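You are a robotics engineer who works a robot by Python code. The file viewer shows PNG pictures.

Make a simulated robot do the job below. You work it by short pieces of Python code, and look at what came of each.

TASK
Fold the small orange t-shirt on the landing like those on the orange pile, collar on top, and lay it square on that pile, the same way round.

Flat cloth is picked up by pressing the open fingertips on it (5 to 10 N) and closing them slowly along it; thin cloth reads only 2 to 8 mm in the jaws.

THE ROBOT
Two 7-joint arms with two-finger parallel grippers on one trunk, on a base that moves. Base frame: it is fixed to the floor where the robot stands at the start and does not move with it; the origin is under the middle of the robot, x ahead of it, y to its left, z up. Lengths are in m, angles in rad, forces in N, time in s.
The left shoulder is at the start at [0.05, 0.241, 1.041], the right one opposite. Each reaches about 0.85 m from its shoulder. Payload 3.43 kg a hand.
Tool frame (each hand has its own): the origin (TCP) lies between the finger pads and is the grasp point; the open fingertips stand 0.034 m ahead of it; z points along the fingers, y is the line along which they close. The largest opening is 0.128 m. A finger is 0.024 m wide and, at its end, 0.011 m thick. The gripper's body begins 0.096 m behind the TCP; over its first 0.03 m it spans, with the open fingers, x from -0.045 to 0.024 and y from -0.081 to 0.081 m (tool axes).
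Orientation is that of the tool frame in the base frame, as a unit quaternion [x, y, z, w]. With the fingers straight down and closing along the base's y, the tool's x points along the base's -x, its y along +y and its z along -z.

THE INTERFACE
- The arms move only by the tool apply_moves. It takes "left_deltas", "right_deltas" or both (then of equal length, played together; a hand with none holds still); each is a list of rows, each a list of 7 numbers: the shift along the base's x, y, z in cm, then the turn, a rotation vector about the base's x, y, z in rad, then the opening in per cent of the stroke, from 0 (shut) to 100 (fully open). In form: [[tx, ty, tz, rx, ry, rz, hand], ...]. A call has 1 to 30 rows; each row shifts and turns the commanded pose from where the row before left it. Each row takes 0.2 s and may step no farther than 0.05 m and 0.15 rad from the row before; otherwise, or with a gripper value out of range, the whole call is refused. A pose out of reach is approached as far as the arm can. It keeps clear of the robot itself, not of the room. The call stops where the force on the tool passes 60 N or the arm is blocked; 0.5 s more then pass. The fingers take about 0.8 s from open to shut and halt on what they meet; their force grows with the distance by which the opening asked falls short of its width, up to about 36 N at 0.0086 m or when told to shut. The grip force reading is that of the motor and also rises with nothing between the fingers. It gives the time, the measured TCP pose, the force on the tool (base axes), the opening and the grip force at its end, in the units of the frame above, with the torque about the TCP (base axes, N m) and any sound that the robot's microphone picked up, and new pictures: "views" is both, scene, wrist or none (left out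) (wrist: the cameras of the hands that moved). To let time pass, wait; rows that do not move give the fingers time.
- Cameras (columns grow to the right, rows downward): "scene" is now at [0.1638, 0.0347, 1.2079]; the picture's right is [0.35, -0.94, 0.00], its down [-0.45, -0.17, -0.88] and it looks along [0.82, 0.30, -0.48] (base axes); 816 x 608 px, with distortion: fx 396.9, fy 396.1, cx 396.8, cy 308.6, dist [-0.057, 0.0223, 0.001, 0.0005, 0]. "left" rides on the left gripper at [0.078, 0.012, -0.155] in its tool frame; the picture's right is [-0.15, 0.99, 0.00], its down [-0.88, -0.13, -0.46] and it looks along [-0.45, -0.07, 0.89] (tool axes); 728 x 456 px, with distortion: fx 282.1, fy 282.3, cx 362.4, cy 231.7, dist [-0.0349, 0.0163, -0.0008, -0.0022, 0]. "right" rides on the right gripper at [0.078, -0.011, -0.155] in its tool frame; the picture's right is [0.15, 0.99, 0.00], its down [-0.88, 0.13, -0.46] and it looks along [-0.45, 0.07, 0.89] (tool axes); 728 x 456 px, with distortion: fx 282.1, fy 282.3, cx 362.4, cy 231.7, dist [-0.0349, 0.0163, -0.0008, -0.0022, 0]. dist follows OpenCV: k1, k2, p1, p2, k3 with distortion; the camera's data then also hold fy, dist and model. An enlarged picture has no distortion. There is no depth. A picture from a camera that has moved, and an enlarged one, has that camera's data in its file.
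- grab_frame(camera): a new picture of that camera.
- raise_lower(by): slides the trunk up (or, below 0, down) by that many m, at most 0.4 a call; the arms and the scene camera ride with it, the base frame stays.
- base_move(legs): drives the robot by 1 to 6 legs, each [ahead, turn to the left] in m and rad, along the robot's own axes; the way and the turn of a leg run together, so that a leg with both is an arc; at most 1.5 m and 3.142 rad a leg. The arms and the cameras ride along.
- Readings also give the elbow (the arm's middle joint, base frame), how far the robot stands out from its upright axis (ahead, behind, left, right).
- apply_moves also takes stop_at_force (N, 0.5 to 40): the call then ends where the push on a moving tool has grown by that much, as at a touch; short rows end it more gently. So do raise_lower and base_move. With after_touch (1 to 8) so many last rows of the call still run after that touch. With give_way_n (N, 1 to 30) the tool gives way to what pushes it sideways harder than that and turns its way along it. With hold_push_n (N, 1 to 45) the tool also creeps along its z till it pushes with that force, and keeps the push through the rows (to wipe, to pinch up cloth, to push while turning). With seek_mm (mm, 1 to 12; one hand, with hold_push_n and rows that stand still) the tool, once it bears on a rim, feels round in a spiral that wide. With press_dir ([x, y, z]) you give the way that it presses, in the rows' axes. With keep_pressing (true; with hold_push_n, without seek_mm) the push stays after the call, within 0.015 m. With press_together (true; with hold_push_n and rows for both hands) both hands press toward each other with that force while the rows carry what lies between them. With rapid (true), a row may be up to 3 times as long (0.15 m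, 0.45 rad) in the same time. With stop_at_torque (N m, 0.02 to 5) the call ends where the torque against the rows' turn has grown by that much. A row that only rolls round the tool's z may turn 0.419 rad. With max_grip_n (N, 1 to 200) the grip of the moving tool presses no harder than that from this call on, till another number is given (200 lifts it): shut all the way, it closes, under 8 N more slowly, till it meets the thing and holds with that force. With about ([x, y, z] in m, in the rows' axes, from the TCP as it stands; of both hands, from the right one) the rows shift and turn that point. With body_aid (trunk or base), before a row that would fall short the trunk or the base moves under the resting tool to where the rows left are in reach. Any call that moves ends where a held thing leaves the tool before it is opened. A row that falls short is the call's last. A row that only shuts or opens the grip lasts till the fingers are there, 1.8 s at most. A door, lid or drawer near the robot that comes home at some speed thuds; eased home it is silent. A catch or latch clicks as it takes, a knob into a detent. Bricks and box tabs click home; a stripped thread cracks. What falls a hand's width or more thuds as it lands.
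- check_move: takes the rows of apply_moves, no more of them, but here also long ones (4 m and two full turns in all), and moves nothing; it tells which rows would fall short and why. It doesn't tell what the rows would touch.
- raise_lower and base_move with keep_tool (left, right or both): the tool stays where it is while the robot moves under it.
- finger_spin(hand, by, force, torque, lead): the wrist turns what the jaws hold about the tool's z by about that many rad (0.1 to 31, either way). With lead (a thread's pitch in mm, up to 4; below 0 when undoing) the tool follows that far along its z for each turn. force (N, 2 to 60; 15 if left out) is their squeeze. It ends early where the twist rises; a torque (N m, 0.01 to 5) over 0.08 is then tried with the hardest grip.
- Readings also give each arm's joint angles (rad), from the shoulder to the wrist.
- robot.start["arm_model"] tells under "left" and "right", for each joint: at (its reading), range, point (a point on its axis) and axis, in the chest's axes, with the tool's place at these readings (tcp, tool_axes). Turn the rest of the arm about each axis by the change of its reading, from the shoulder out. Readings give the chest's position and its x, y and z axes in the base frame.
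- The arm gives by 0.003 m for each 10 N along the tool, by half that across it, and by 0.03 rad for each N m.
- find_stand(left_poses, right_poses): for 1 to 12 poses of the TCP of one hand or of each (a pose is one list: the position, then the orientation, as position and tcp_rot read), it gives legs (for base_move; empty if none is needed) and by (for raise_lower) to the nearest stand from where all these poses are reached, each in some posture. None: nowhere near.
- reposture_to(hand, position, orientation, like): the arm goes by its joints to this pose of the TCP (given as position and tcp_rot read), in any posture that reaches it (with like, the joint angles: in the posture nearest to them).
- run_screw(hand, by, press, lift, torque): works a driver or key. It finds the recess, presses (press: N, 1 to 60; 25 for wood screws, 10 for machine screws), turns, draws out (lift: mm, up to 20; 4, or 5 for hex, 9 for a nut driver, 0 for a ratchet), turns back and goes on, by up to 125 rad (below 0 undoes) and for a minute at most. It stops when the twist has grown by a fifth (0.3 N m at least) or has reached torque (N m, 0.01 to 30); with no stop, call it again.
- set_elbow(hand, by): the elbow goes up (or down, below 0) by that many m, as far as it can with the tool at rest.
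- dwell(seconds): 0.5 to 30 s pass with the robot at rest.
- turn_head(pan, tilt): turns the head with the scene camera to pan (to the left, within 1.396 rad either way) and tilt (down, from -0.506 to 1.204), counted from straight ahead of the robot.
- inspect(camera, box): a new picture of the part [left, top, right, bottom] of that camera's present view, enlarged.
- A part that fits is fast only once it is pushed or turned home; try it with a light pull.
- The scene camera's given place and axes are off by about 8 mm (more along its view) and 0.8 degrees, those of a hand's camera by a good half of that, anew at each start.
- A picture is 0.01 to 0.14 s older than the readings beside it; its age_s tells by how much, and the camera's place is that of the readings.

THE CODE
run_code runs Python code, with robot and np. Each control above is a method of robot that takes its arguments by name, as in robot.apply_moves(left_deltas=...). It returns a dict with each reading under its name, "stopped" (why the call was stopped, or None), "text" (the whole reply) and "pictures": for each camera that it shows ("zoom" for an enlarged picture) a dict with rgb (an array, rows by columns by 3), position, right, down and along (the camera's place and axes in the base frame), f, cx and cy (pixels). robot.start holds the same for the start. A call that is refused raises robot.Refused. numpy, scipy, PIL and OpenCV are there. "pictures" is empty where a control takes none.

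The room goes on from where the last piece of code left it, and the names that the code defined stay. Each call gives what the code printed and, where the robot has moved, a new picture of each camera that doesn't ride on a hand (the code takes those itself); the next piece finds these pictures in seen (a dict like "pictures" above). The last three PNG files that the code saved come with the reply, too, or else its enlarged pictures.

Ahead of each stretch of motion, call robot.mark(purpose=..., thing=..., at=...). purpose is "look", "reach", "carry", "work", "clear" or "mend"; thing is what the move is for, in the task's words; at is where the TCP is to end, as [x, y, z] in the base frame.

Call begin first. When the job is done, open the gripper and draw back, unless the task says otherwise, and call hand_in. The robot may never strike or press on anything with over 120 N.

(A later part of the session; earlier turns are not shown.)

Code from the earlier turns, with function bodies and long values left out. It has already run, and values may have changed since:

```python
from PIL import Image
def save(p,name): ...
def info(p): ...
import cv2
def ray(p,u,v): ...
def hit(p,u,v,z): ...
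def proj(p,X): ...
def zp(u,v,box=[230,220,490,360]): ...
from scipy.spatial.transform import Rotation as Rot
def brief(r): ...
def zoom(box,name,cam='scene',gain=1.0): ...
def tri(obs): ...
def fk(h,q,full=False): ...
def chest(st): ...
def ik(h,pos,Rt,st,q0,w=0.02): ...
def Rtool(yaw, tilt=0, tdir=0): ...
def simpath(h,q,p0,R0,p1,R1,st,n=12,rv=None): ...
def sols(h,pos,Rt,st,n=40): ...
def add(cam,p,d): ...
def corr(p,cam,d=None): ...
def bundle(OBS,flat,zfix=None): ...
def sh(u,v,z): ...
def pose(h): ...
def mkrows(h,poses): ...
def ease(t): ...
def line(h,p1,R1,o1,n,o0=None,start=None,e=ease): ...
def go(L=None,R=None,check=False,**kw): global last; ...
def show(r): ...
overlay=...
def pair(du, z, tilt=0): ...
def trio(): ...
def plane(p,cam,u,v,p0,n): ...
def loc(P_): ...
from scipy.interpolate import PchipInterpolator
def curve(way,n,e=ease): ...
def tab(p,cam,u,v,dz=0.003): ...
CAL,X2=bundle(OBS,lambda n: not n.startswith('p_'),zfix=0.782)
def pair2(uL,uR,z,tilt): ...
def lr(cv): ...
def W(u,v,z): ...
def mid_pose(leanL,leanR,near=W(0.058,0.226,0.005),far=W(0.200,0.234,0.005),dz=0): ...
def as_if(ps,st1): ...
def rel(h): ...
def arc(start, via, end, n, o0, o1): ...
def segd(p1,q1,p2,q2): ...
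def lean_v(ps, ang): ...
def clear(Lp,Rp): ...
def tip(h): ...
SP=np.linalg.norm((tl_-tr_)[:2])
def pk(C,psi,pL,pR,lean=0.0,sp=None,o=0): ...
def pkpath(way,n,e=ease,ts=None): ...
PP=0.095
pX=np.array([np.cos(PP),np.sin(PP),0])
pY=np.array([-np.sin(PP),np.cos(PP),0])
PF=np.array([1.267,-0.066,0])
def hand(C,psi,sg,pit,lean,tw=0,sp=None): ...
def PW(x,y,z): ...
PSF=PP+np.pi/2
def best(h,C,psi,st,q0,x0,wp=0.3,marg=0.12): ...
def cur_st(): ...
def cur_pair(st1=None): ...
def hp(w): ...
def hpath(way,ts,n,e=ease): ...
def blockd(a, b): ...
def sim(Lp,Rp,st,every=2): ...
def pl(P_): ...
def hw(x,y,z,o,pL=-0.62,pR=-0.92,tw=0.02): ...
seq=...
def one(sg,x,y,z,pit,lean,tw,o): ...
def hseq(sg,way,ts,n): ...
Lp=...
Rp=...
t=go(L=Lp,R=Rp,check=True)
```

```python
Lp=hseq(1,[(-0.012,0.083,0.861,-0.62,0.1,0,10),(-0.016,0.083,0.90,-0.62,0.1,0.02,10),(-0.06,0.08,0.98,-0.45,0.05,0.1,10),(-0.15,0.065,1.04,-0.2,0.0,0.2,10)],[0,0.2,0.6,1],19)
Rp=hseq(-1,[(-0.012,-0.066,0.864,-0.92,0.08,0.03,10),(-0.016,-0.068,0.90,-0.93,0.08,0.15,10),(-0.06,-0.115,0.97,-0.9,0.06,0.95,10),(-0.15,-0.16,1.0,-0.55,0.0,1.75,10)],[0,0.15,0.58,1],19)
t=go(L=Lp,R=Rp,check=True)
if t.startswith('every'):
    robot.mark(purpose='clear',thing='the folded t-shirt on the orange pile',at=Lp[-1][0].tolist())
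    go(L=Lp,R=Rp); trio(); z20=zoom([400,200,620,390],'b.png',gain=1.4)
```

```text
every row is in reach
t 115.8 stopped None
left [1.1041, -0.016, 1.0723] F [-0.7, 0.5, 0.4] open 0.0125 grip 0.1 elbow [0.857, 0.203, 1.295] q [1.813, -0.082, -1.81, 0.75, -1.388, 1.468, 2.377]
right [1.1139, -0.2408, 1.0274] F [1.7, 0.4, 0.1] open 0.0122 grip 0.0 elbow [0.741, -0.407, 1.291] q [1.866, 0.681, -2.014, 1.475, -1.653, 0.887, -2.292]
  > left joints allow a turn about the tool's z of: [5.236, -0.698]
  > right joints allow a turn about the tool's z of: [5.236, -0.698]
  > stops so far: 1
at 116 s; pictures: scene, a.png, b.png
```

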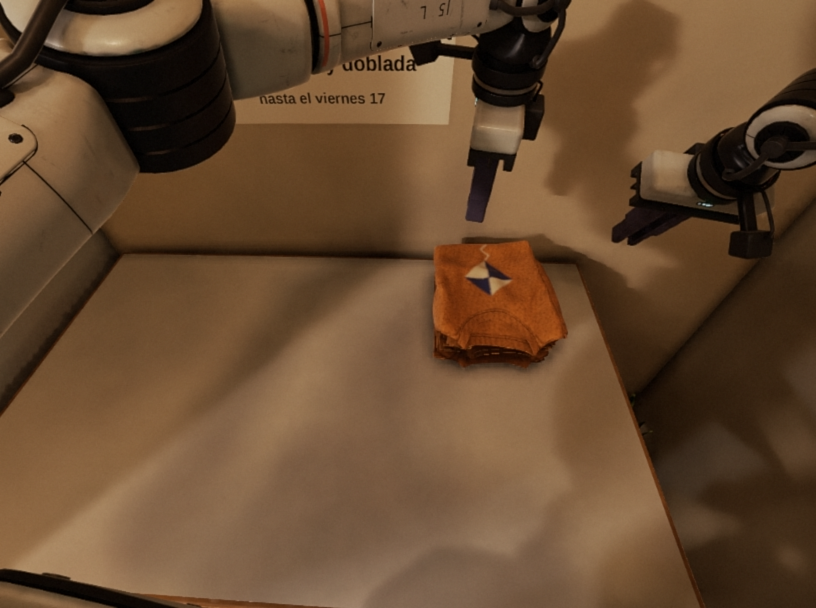

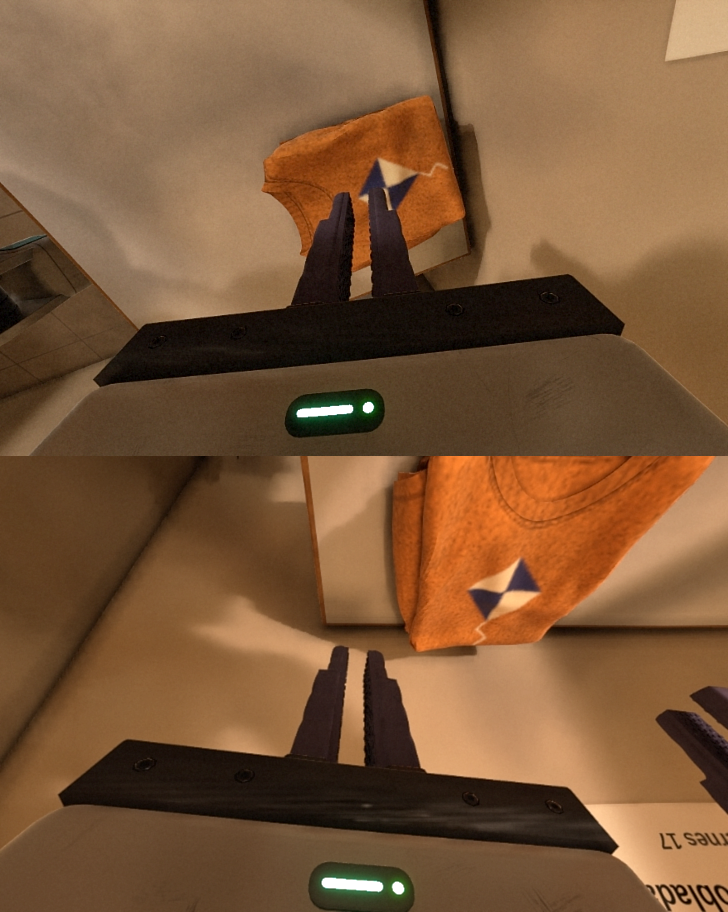

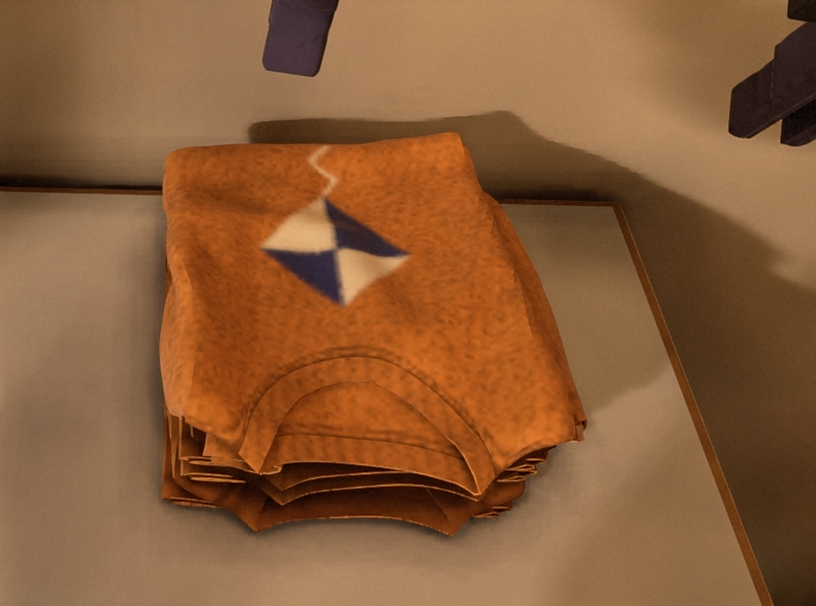

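```python
zl20=zoom([240,80,490,290],'b.png',cam='left',gain=1.3)
zr20=zoom([370,0,728,215],'c.png',cam='right',gain=1.2)
def rect(p,cam,z):
    xs=np.linspace(0.05,-0.29,510); ys=np.linspace(0.17,-0.17,510)
    Xg,Yg=np.meshgrid(xs,ys,indexing='ij'); P_=PF+Xg[...,None]*pX+Yg[...,None]*pY+np.array([0,0,z])
    uv=proj(corr(p,cam),P_.reshape(-1,3)).reshape(510,510,2).astype('float32')
    im=cv2.remap(overlay(p,cam,[]),uv[...,0],uv[...,1],cv2.INTER_LINEAR)
    f=lambda x,y:(int((0.17-y)*1500),int((0.05-x)*1500))
    cv2.polylines(im,[np.array([f(*q) for q in [(-0.004,.094),(-0.213,.098),(-0.242,.055),(-0.241,-.051),(-0.214,-.095),(-0.01,-.091)]])],True,(0,255,0),1)
    return im
Image.fromarray(np.hstack([rect(z20,'scene',0.845),rect(zl20,'left',0.85),rect(zr20,'right',0.84)])).save('a.png')
```

```text
at 116 s; pictures: b.png, c.png, a.png
```

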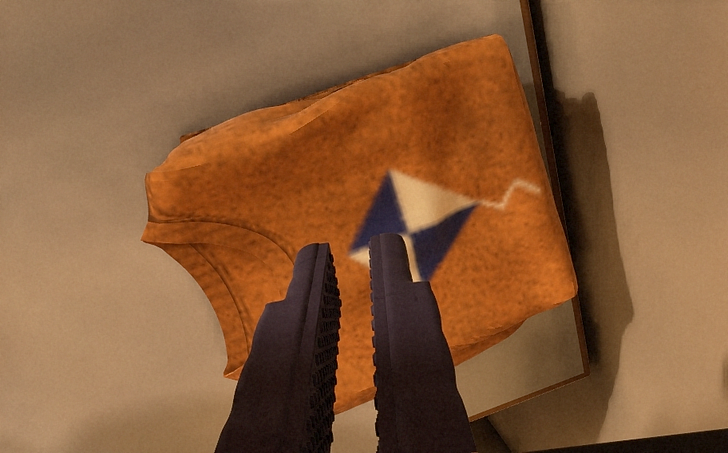

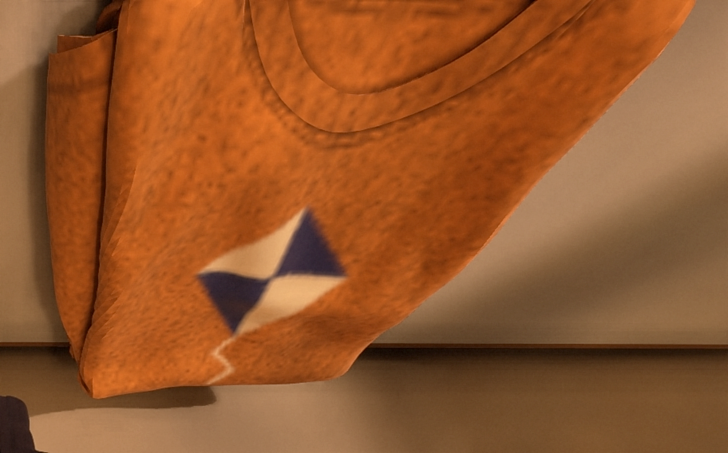

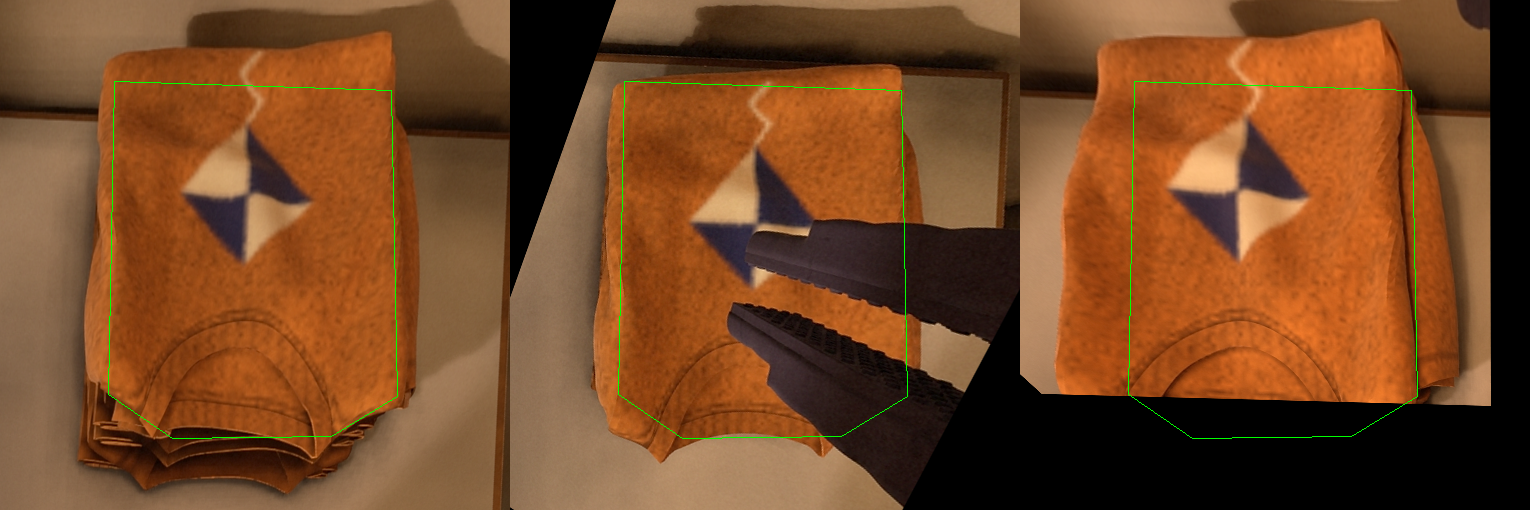

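```python
za=zoom([520,290,590,360],'a.png',gain=1.7)
zb=zoom([380,0,480,110],'b.png',cam='right',gain=1.5)
zc=zoom([420,300,500,370],'c.png',gain=1.7)
print(pl(np.array(zb['position'])),pl(np.array(za['position'])))
```

```text
[-0.316 -0.158  1.12 ] [-0.61   0.168  1.361]
at 116 s; pictures: a.png, b.png, c.png
```

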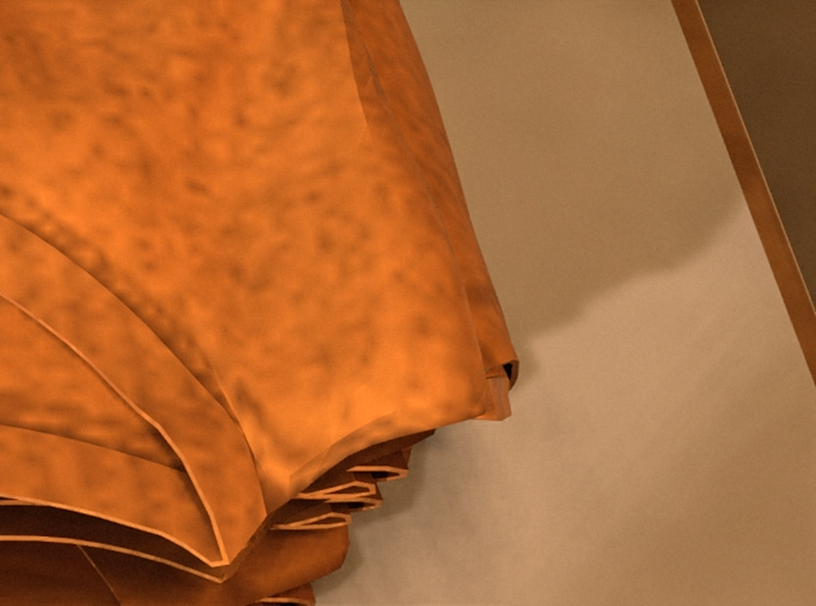

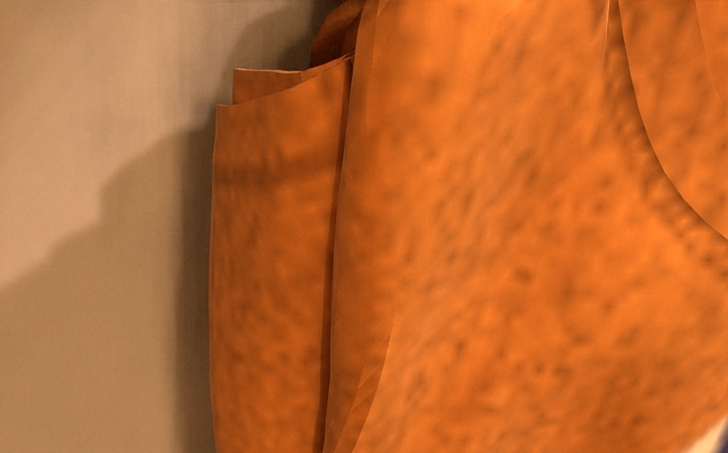

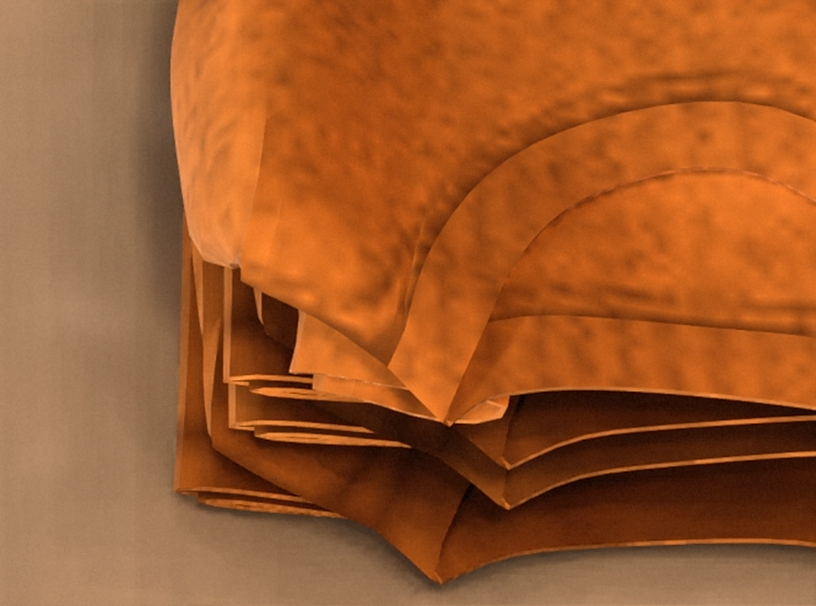

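```python
for n,o in dict(c1=[(za,'scene',517,360),(zb,'right',217,104)],c2=[(za,'scene',505,418),(zb,'right',234,69)]).items():
    Xp,e=tri([(corr(p,c),u,v) for p,c,u,v in o]); print(n,pl(Xp),e)
for q in [(350,57),(337,200),(323,450)]:
    print('groove',[pl(hit(corr(zb,'right'),*q,z)) for z in (0.835,0.85)])
for q in [(211,300),(214,450)]:
    print('outer',[pl(hit(corr(zb,'right'),*q,z)) for z in (0.815,0.83)])
print('top edge from scene',[pl(hit(corr(za,'scene'),482,410,z)) for z in (0.83,0.84,0.85)])
print('pile corner',[pl(hit(corr(zb,'right'),312,60,z)) for z in (0.815,0.83)])
print('hem left',[pl(hit(corr(zc,'scene'),292,372,z)) for z in (0.835,0.845)])
```

```text
c1 [-0.193 -0.12   0.823] [array([4.9, 7.6]), array([3.3, 8.5])]
c2 [-0.199 -0.117  0.815] [array([-2. , -2.8]), array([-1.1, -3. ])]
groove [array([-0.207, -0.094,  0.835]), array([-0.213, -0.098,  0.85 ])]
groove [array([-0.179, -0.092,  0.835]), array([-0.186, -0.096,  0.85 ])]
groove [array([-0.113, -0.085,  0.835]), array([-0.124, -0.089,  0.85 ])]
outer [array([-0.146, -0.118,  0.815]), array([-0.154, -0.12 ,  0.83 ])]
outer [array([-0.1  , -0.114,  0.815]), array([-0.111, -0.116,  0.83 ])]
top edge from scene [array([-0.209, -0.105,  0.83 ]), array([-0.217, -0.1  ,  0.84 ]), array([-0.224, -0.095,  0.85 ])]
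pile corner [array([-0.2  , -0.099,  0.815]), array([-0.205, -0.102,  0.83 ])]
hem left [array([-0.223,  0.094,  0.835]), array([-0.231,  0.095,  0.845])]
at 116 s; pictures: none, as the robot has not moved
```

```python
RRt=Rot.from_rotvec(0.12*pX).as_matrix()@Rtool(PP-0.05,0.33,PP)
print('right z',RRt[:,2]@pX,RRt[:,2]@pY)
def rfing(x,y,z,o=10):
    # place of the inner (left) finger's outer tip edge
    sgn=np.sign(RRt[:,1]@pY); return (PW(x,y,z)-0.034*RRt[:,2]-sgn*(0.006+0.011)*RRt[:,1],RRt,o)
RLt=Rtool(np.pi+PSF-0.15,0.33,PP)
def lfing(x,y,z,o=10):
    # place of the middle of the fingertips' inner side
    return (PW(x,y,z)-0.034*RLt[:,2]+0.012*RLt[:,0],RLt,o)
print('left x axis',RLt[:,0]@pY)
R_in=arc(pose('right'),rfing(-0.165,-0.15,0.93)[0],rfing(-0.17,-0.138,0.815),9,10,10)
L_in=arc(pose('left'),lfing(-0.165,0.14,0.98)[0],lfing(-0.165,0.135,0.862),9,10,10)
R_w=[rfing(-0.17,*q) for q in [(-0.130,0.807),(-0.117,0.805),(-0.106,0.808),(-0.102,0.817),(-0.102,0.828),(-0.101,0.839),(-0.098,0.847),(-0.091,0.851),(-0.085,0.853)]]
L_w=[lfing(-0.165,*q) for q in [(0.132,0.856),(0.128,0.852),(0.124,0.851),(0.120,0.851),(0.115,0.851),(0.110,0.852),(0.106,0.853),(0.102,0.855),(0.099,0.857)]]
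sim(L_in+L_w,R_in+R_w,cur_st(),3)
t=go(L=L_in+L_w,R=R_in+R_w,check=True)
for h,P_ in [('left',L_in),('right',R_in)]:
    rr=np.array(mkrows(h,P_)); print(np.linalg.norm(rr[:,:3],axis=1).max(),np.linalg.norm(rr[:,3:6],axis=1).max())
print([pl(p+0.034*R_[:,2]) for p,R_,o in L_in])
```

```text
right z 0.32404302839486854 0.11325281713256534
left x axis 0.9887710779360424
3 d 0.283 0.135 e 0.0 0.0 [ 1.81  0.14 -1.87  1.13 -1.47  1.34  2.56] [ 1.78  0.67 -2.02  1.41 -1.6   0.85 -2.4 ] [ 0.75 -0.41  1.27]
6 d 0.318 0.174 e 0.0 0.0 [ 1.74  0.25 -1.96  1.34 -1.62  1.19  2.72] [ 1.62  0.62 -2.01  1.27 -1.51  0.8  -2.56] [ 0.76 -0.39  1.23]
9 d 0.321 0.177 e 0.0 0.0 [ 1.64  0.24 -2.03  1.34 -1.75  1.07  2.83] [ 1.48  0.54 -1.98  1.1  -1.43  0.78 -2.72] [ 0.77 -0.37  1.19]
12 d 0.278 0.134 e 0.0 0.0 [ 1.61  0.2  -2.04  1.3  -1.76  1.06  2.83] [ 1.48  0.49 -2.01  1.13 -1.48  0.76 -2.61] [ 0.78 -0.36  1.19]
15 d 0.256 0.112 e 0.0 0.0 [ 1.6   0.16 -2.03  1.25 -1.75  1.07  2.83] [ 1.54  0.51 -2.    1.19 -1.48  0.8  -2.58] [ 0.78 -0.37  1.21]
18 d 0.228 0.084 e 0.0 0.0 [ 1.6   0.13 -2.02  1.22 -1.73  1.09  2.82] [ 1.58  0.5  -2.01  1.23 -1.49  0.82 -2.52] [ 0.78 -0.36  1.22]
every row is in reach
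2.717607359756927 0.018984755351545653
2.6370642862853555 0.03520247351130027
[array([-0.153,  0.077,  1.03 ]), array([-0.155,  0.093,  1.017]), array([-0.158,  0.109,  0.999]), array([-0.16 ,  0.123,  0.977]), array([-0.162,  0.134,  0.953]), array([-0.163,  0.142,  0.927]), array([-0.164,  0.146,  0.902]), array([-0.164,  0.147,  0.879]), array([-0.163,  0.147,  0.863])]
at 116 s; pictures: scene
```

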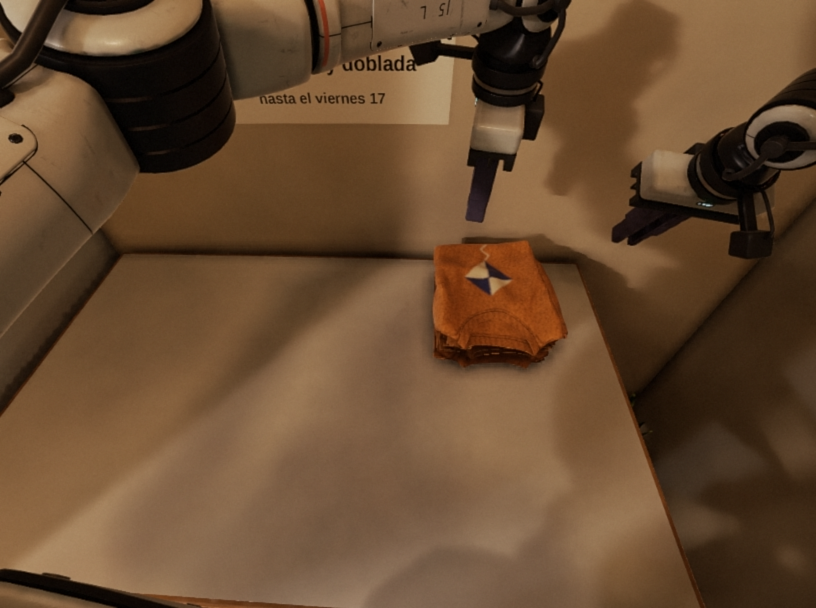

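```python
robot.mark(purpose='mend',thing='tuck in the sides of the folded t-shirt',at=R_w[-1][0].tolist())
go(L=L_in,R=R_in); trio(); z21=zoom([400,200,620,390],'b.png',gain=1.4)
```

```text
t 118.1 stopped None
left [1.0797, 0.0638, 0.8945] F [0.0, -0.3, -0.7] open 0.0125 grip 0.1 elbow [0.873, 0.299, 1.238] q [1.639, 0.227, -2.044, 1.326, -1.731, 1.063, 2.81]
right [1.1012, -0.241, 0.8441] F [0.1, 0.2, 0.6] open 0.0122 grip 0.0 elbow [0.772, -0.3739, 1.189] q [1.463, 0.548, -1.955, 1.096, -1.447, 0.787, -2.724]
  > left joints allow a turn about the tool's z of: [5.76, -0.175]
  > right joints allow a turn about the tool's z of: [5.934, -0.175]
  > stops so far: 1
at 118 s; pictures: scene, a.png, b.png
```

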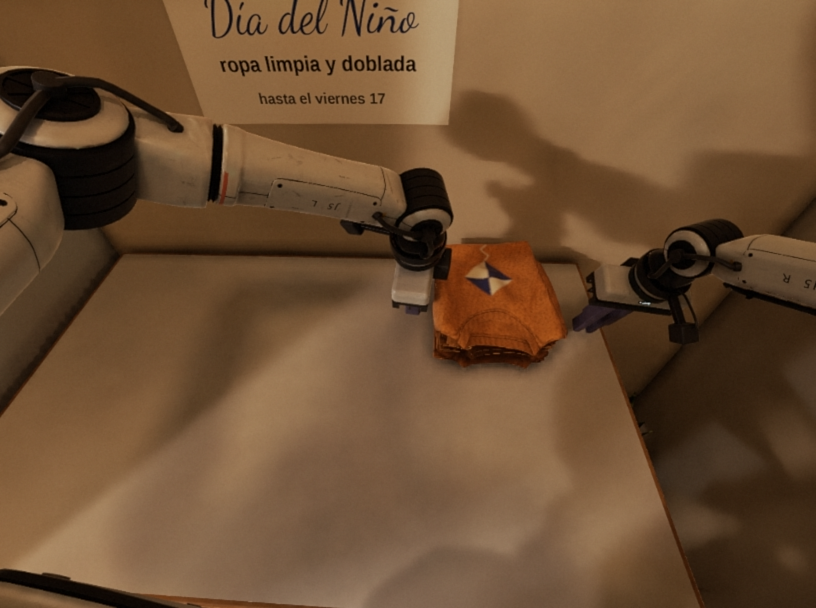

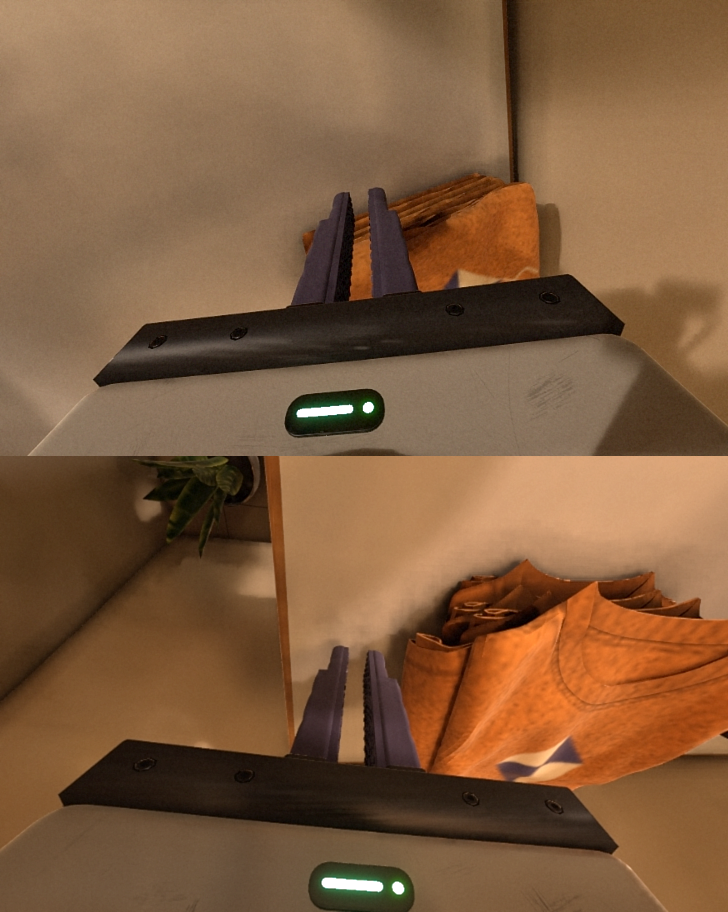

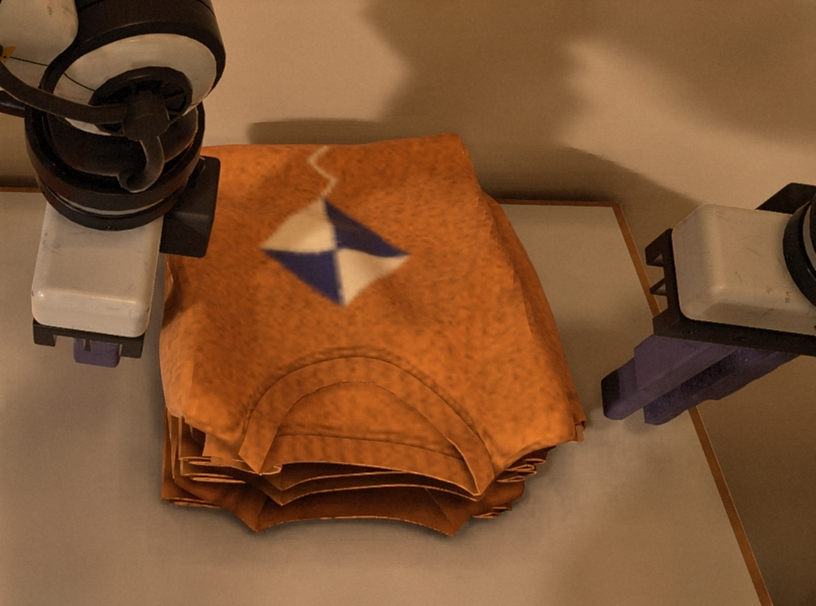

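```python
go(L=L_w,R=R_w,stop_at_force=9); print(pl(tip('left')),pl(tip('right')))
trio(); z22=zoom([400,200,620,390],'b.png',gain=1.4); z=zoom([330,70,600,330],'c.png',cam='right',gain=1.3)
```

```text
t 122.2 stopped None
left [1.0833, 0.027, 0.8896] F [-1.7, -0.7, -0.7] open 0.0125 grip 0.0 elbow [0.873, 0.264, 1.227] q [1.604, 0.113, -2.023, 1.204, -1.724, 1.084, 2.813]
right [1.0961, -0.1889, 0.8827] F [0.3, -0.4, 0.5] open 0.0122 grip 0.0 elbow [0.782, -0.362, 1.219] q [1.576, 0.499, -2.002, 1.23, -1.501, 0.829, -2.517]
  > left joints allow a turn about the tool's z of: [5.76, -0.175]
  > right joints allow a turn about the tool's z of: [5.585, -0.349]
  > stops so far: 1
[-0.163  0.11   0.857] [-0.171 -0.102  0.851]
at 122 s; pictures: scene, a.png, b.png, c.png
```

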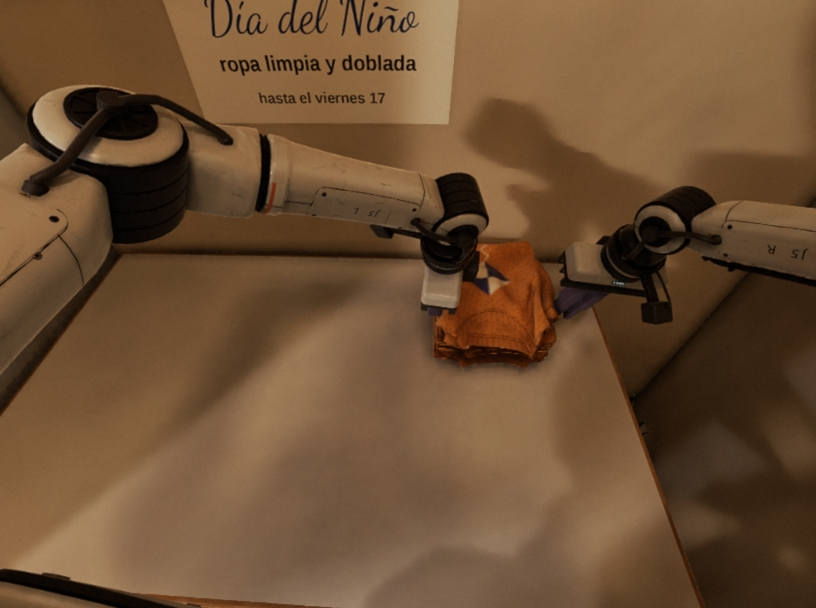

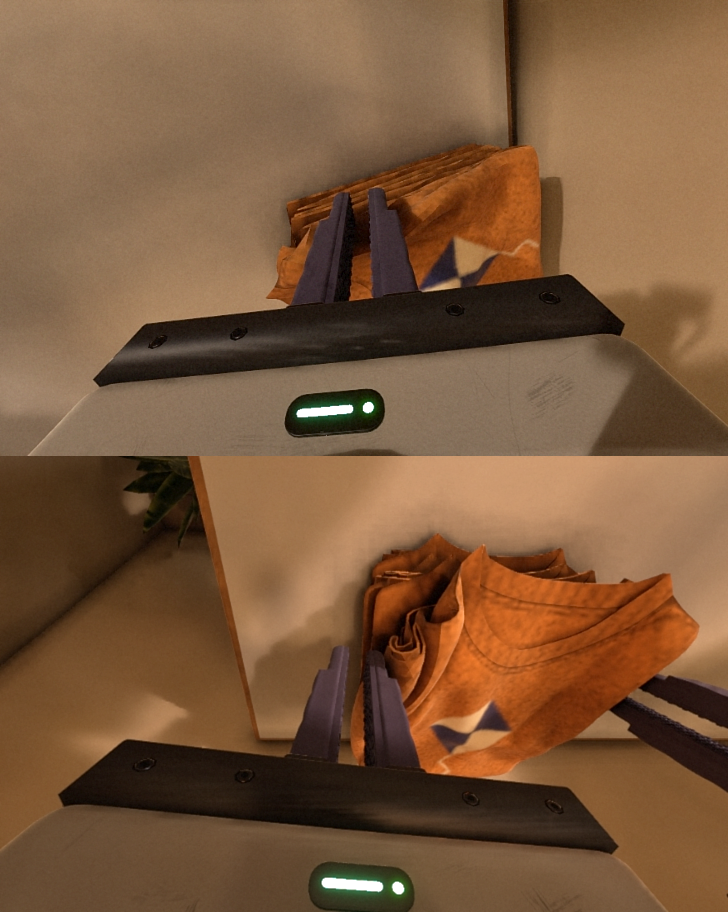

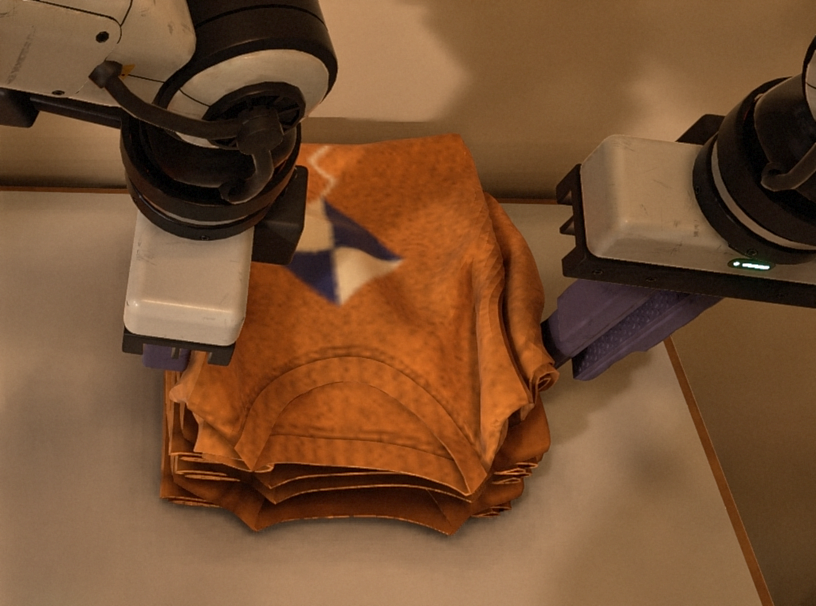

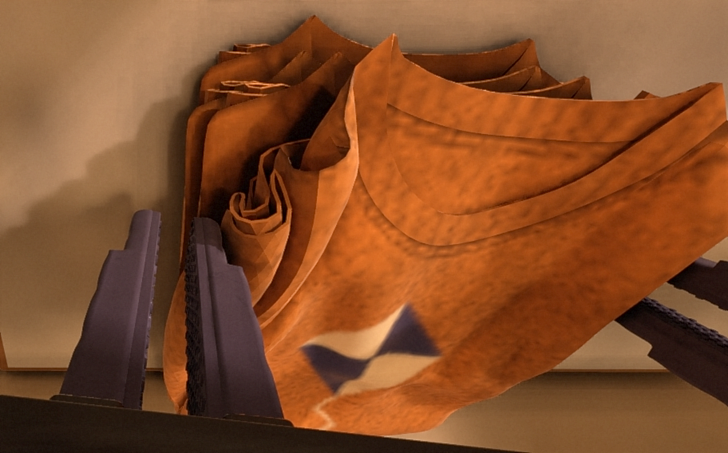

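```python
R_o=[rfing(-0.17,*q) for q in [(-0.089,0.853),(-0.095,0.853),(-0.102,0.853),(-0.110,0.855),(-0.120,0.861),(-0.130,0.874),(-0.138,0.895),(-0.142,0.92),(-0.144,0.94)]]
L_o=[lfing(-0.165,*q) for q in [(0.101,0.857),(0.105,0.857),(0.110,0.858),(0.117,0.860),(0.125,0.866),(0.133,0.879),(0.140,0.90),(0.145,0.925),(0.147,0.945)]]
robot.mark(purpose='clear',thing='the folded t-shirt on the orange pile',at=R_o[-1][0].tolist())
go(L=L_o,R=R_o); trio(); z23=zoom([400,200,620,390],'b.png',gain=1.4); zr23=zoom([330,30,620,290],'c.png',cam='right',gain=1.3)
```

```text
t 124.6 stopped None
left [1.0786, 0.0758, 0.9783] F [-1.7, 0.0, 0.5] open 0.0125 grip 0.1 elbow [0.864, 0.322, 1.286] q [1.799, 0.302, -1.986, 1.431, -1.635, 1.176, 2.775]
right [1.1017, -0.2468, 0.9699] F [-0.3, 0.0, -0.3] open 0.0122 grip 0.1 elbow [0.757, -0.396, 1.256] q [1.716, 0.634, -1.944, 1.244, -1.374, 0.986, -2.693]
  > left joints allow a turn about the tool's z of: [5.76, -0.175]
  > right joints allow a turn about the tool's z of: [5.934, -0.175]
  > stops so far: 1
at 125 s; pictures: scene, a.png, b.png, c.png
```

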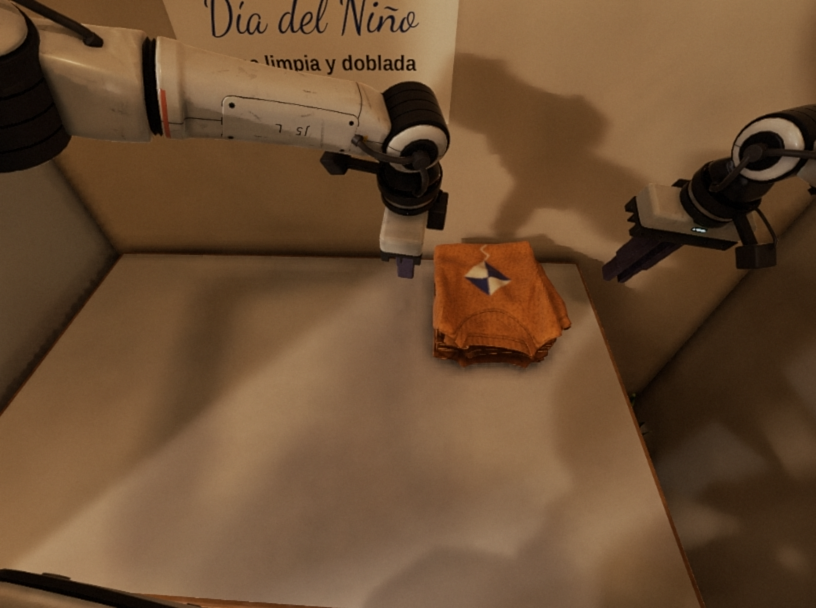

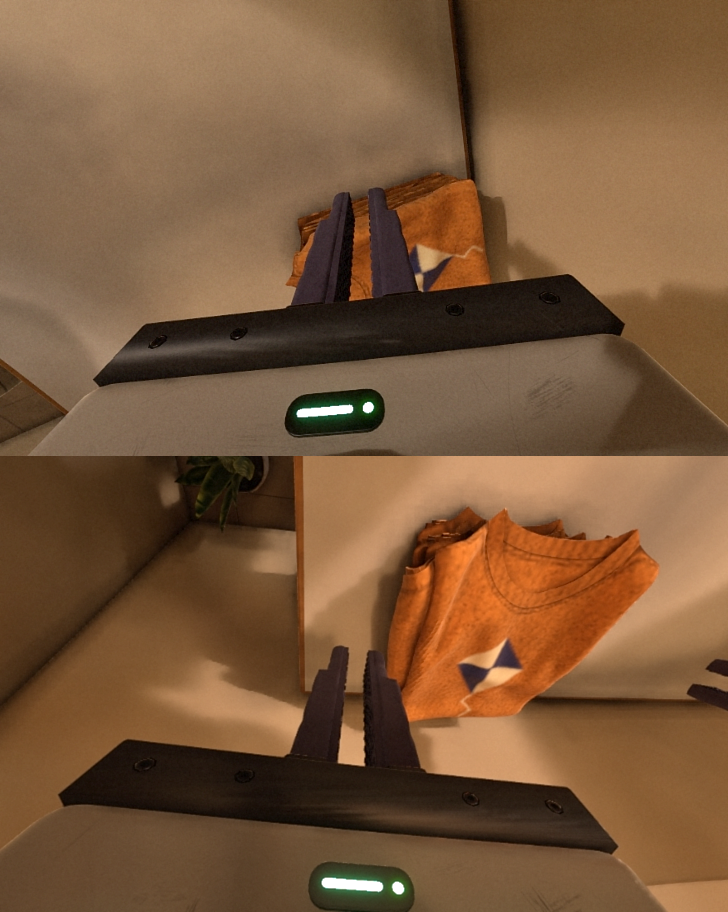

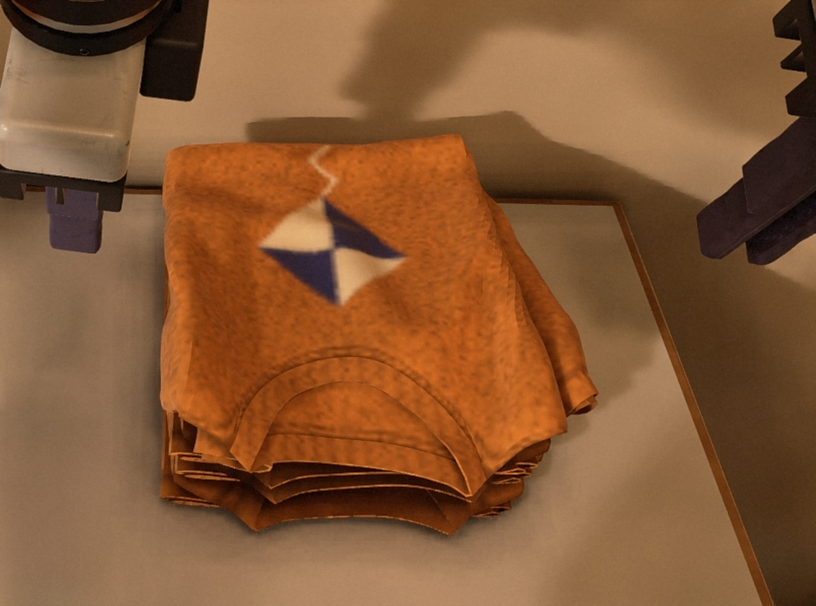

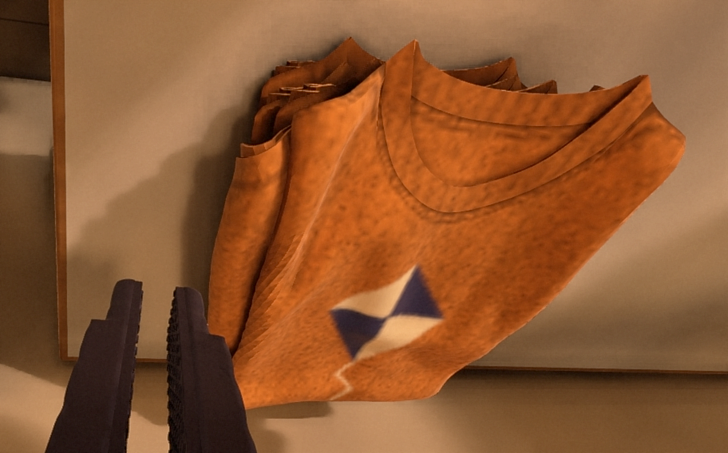

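```python
za=zoom([520,280,600,355],'a.png',gain=1.7)
zb=zoom([380,70,500,200],'b.png',cam='right',gain=1.3)
for n,o in dict(c1=[(z23,'scene',598,392),(zr23,'right',236,158)],c2=[(z23,'scene',590,410),(zr23,'right',241,144)],nR=[(z23,'scene',471,498),(zr23,'right',416,39)],nL=[(z23,'scene',253,471),(zr23,'right',649,75)],kc=[(z23,'scene',334,249),(zr23,'right',386,319)],sh=[(z23,'scene',566,430),(zr23,'right',293,112)]).items():
    Xp,e=tri([(corr(p,c),u,v) for p,c,u,v in o]); print(n,pl(Xp),e)
for q in [(236,158),(222,220),(211,290),(207,330)]:
    print('outer',[pl(hit(corr(zr23,'right'),*q,z)) for z in (0.825,0.84)])
for q in [(598,392),(575,325),(530,258)]:
    print('outer s',[pl(hit(corr(z23,'scene'),*q,z)) for z in (0.825,0.84)])
for q in [(160,380),(166,300),(166,160)]: print('left',pl(hit(corr(z23,'scene'),*q,0.85)))
```

```text
c1 [-0.198 -0.114  0.854] [array([0.5, 0.8]), array([0.3, 1.1])]
c2 [-0.203 -0.11   0.846] [array([-0.1, -0.5]), array([-0.1, -0.4])]
nR [-0.255 -0.037  0.842] [array([-1. , -2.1]), array([-0.4, -2.5])]
nL [-0.253  0.074  0.862] [array([-0.4, -1.7]), array([-0. , -1.8])]
kc [-0.097  0.011  0.863] [array([-0., -2.]), array([-0.1, -1.6])]
sh [-0.223 -0.09   0.854] [array([0.1, 0.1]), array([0.1, 0.2])]
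outer [array([-0.186, -0.105,  0.825]), array([-0.193, -0.11 ,  0.84 ])]
outer [array([-0.146, -0.106,  0.825]), array([-0.155, -0.111,  0.84 ])]
outer [array([-0.089, -0.104,  0.825]), array([-0.101, -0.109,  0.84 ])]
outer [array([-0.049, -0.101,  0.825]), array([-0.063, -0.105,  0.84 ])]
outer s [array([-0.174, -0.13 ,  0.825]), array([-0.186, -0.121,  0.84 ])]
outer s [array([-0.124, -0.131,  0.825]), array([-0.137, -0.123,  0.84 ])]
outer s [array([-0.068, -0.119,  0.825]), array([-0.083, -0.111,  0.84 ])]
left [-0.185  0.115  0.85 ]
left [-0.126  0.108  0.85 ]
left [-0.004  0.101  0.85 ]
at 125 s; pictures: a.png, b.png
```

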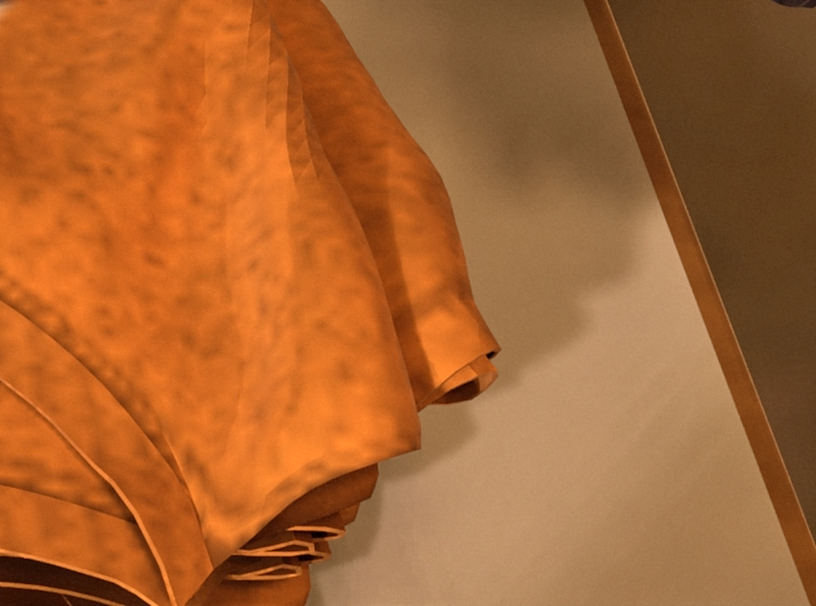

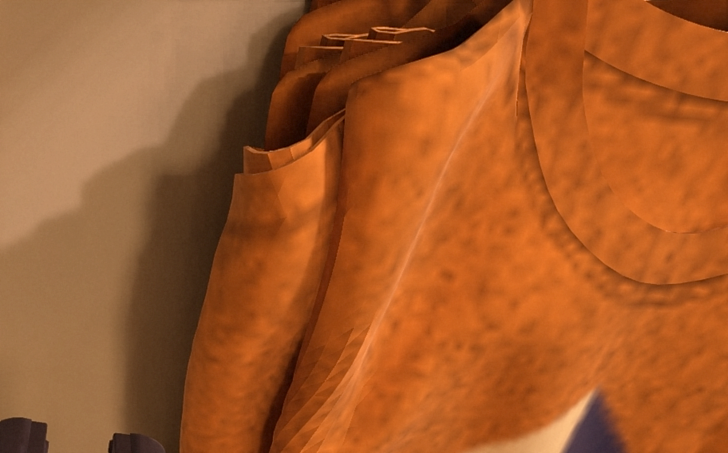

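```python
pL_,RL_=pose('left'); pR_,RR_=pose('right')
Lp=line('left',pL_+[-0.15,0.11,0.04],Rot.from_rotvec([0,0,-0.35]).as_matrix()@RL_,100,9,10)
Rp=line('right',pR_+[-0.16,0.0,0.04],RR_,100,9,10)
sim(Lp,Rp,cur_st(),3)
t=go(L=Lp,R=Rp,check=True)
if t.startswith('every'):
    robot.mark(purpose='clear',thing='the orange pile',at=Lp[-1][0].tolist())
    go(L=Lp,R=Rp); trio(); z24=zoom([400,200,620,390],'b.png',gain=1.4)
    print('pile corner',pl(hit(corr(z24,'scene'),161,497,0.783)), pl(hit(corr(z24,'scene'),450,534,0.787)), pl(X2['p_bnR']))
```

```text
3 d 0.371 0.223 e 0.0 0.0 [ 1.88  0.48 -2.    1.73 -1.68  1.17  2.79] [ 1.8   0.77 -1.98  1.51 -1.45  0.98 -2.55] [ 0.73 -0.43  1.27]
6 d 0.42 0.272 e 0.0 0.0 [ 1.97  0.71 -2.02  2.05 -1.71  1.17  2.73] [ 1.89  0.94 -2.01  1.82 -1.54  1.02 -2.4 ] [ 0.68 -0.46  1.28]
9 d 0.456 0.302 e 0.0 0.0 [ 2.04  0.89 -2.04  2.25 -1.72  1.19  2.64] [ 1.96  1.06 -2.02  2.01 -1.58  1.07 -2.32] [ 0.65 -0.48  1.28]
every row is in reach
t 126.8 stopped None
left [0.9279, 0.186, 1.0179] F [-1.8, 0.8, -0.4] open 0.1279 grip 0.1 elbow [0.775, 0.488, 1.31] q [2.03, 0.895, -2.028, 2.25, -1.723, 1.19, 2.63]
right [0.9419, -0.2471, 1.0101] F [0.9, 1.1, -0.6] open 0.1279 grip 0.1 elbow [0.647, -0.479, 1.282] q [1.962, 1.061, -2.023, 2.011, -1.588, 1.07, -2.32]
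  > left joints allow a turn about the tool's z of: [5.585, -0.349]
  > right joints allow a turn about the tool's z of: [5.236, -0.698]
  > stops so far: 1
pile corner [-0.214  0.112  0.783] [-0.242 -0.043  0.787] [-0.242 -0.044  0.787]
at 127 s; pictures: scene, a.png, b.png
```

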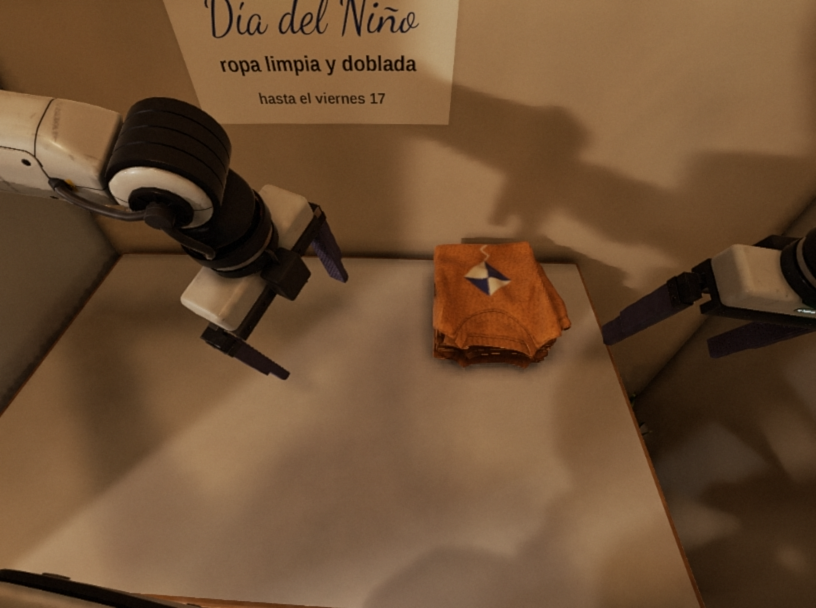

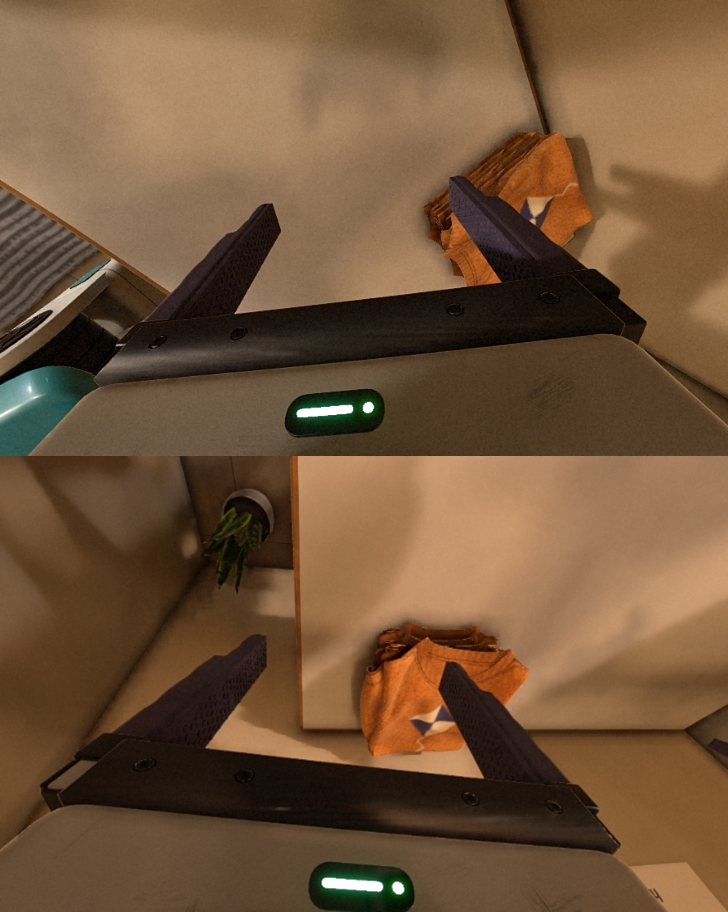

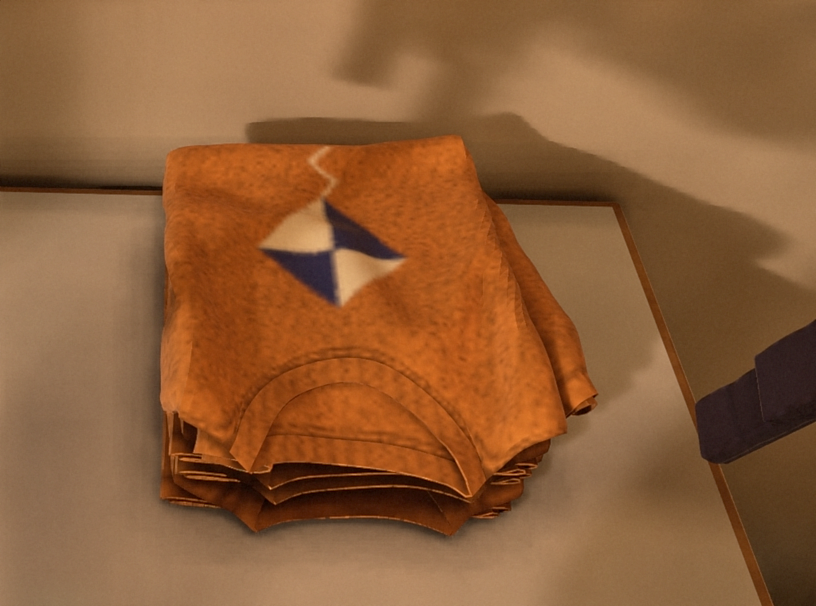

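Request:
hand_in()

```text
Handed in.
```

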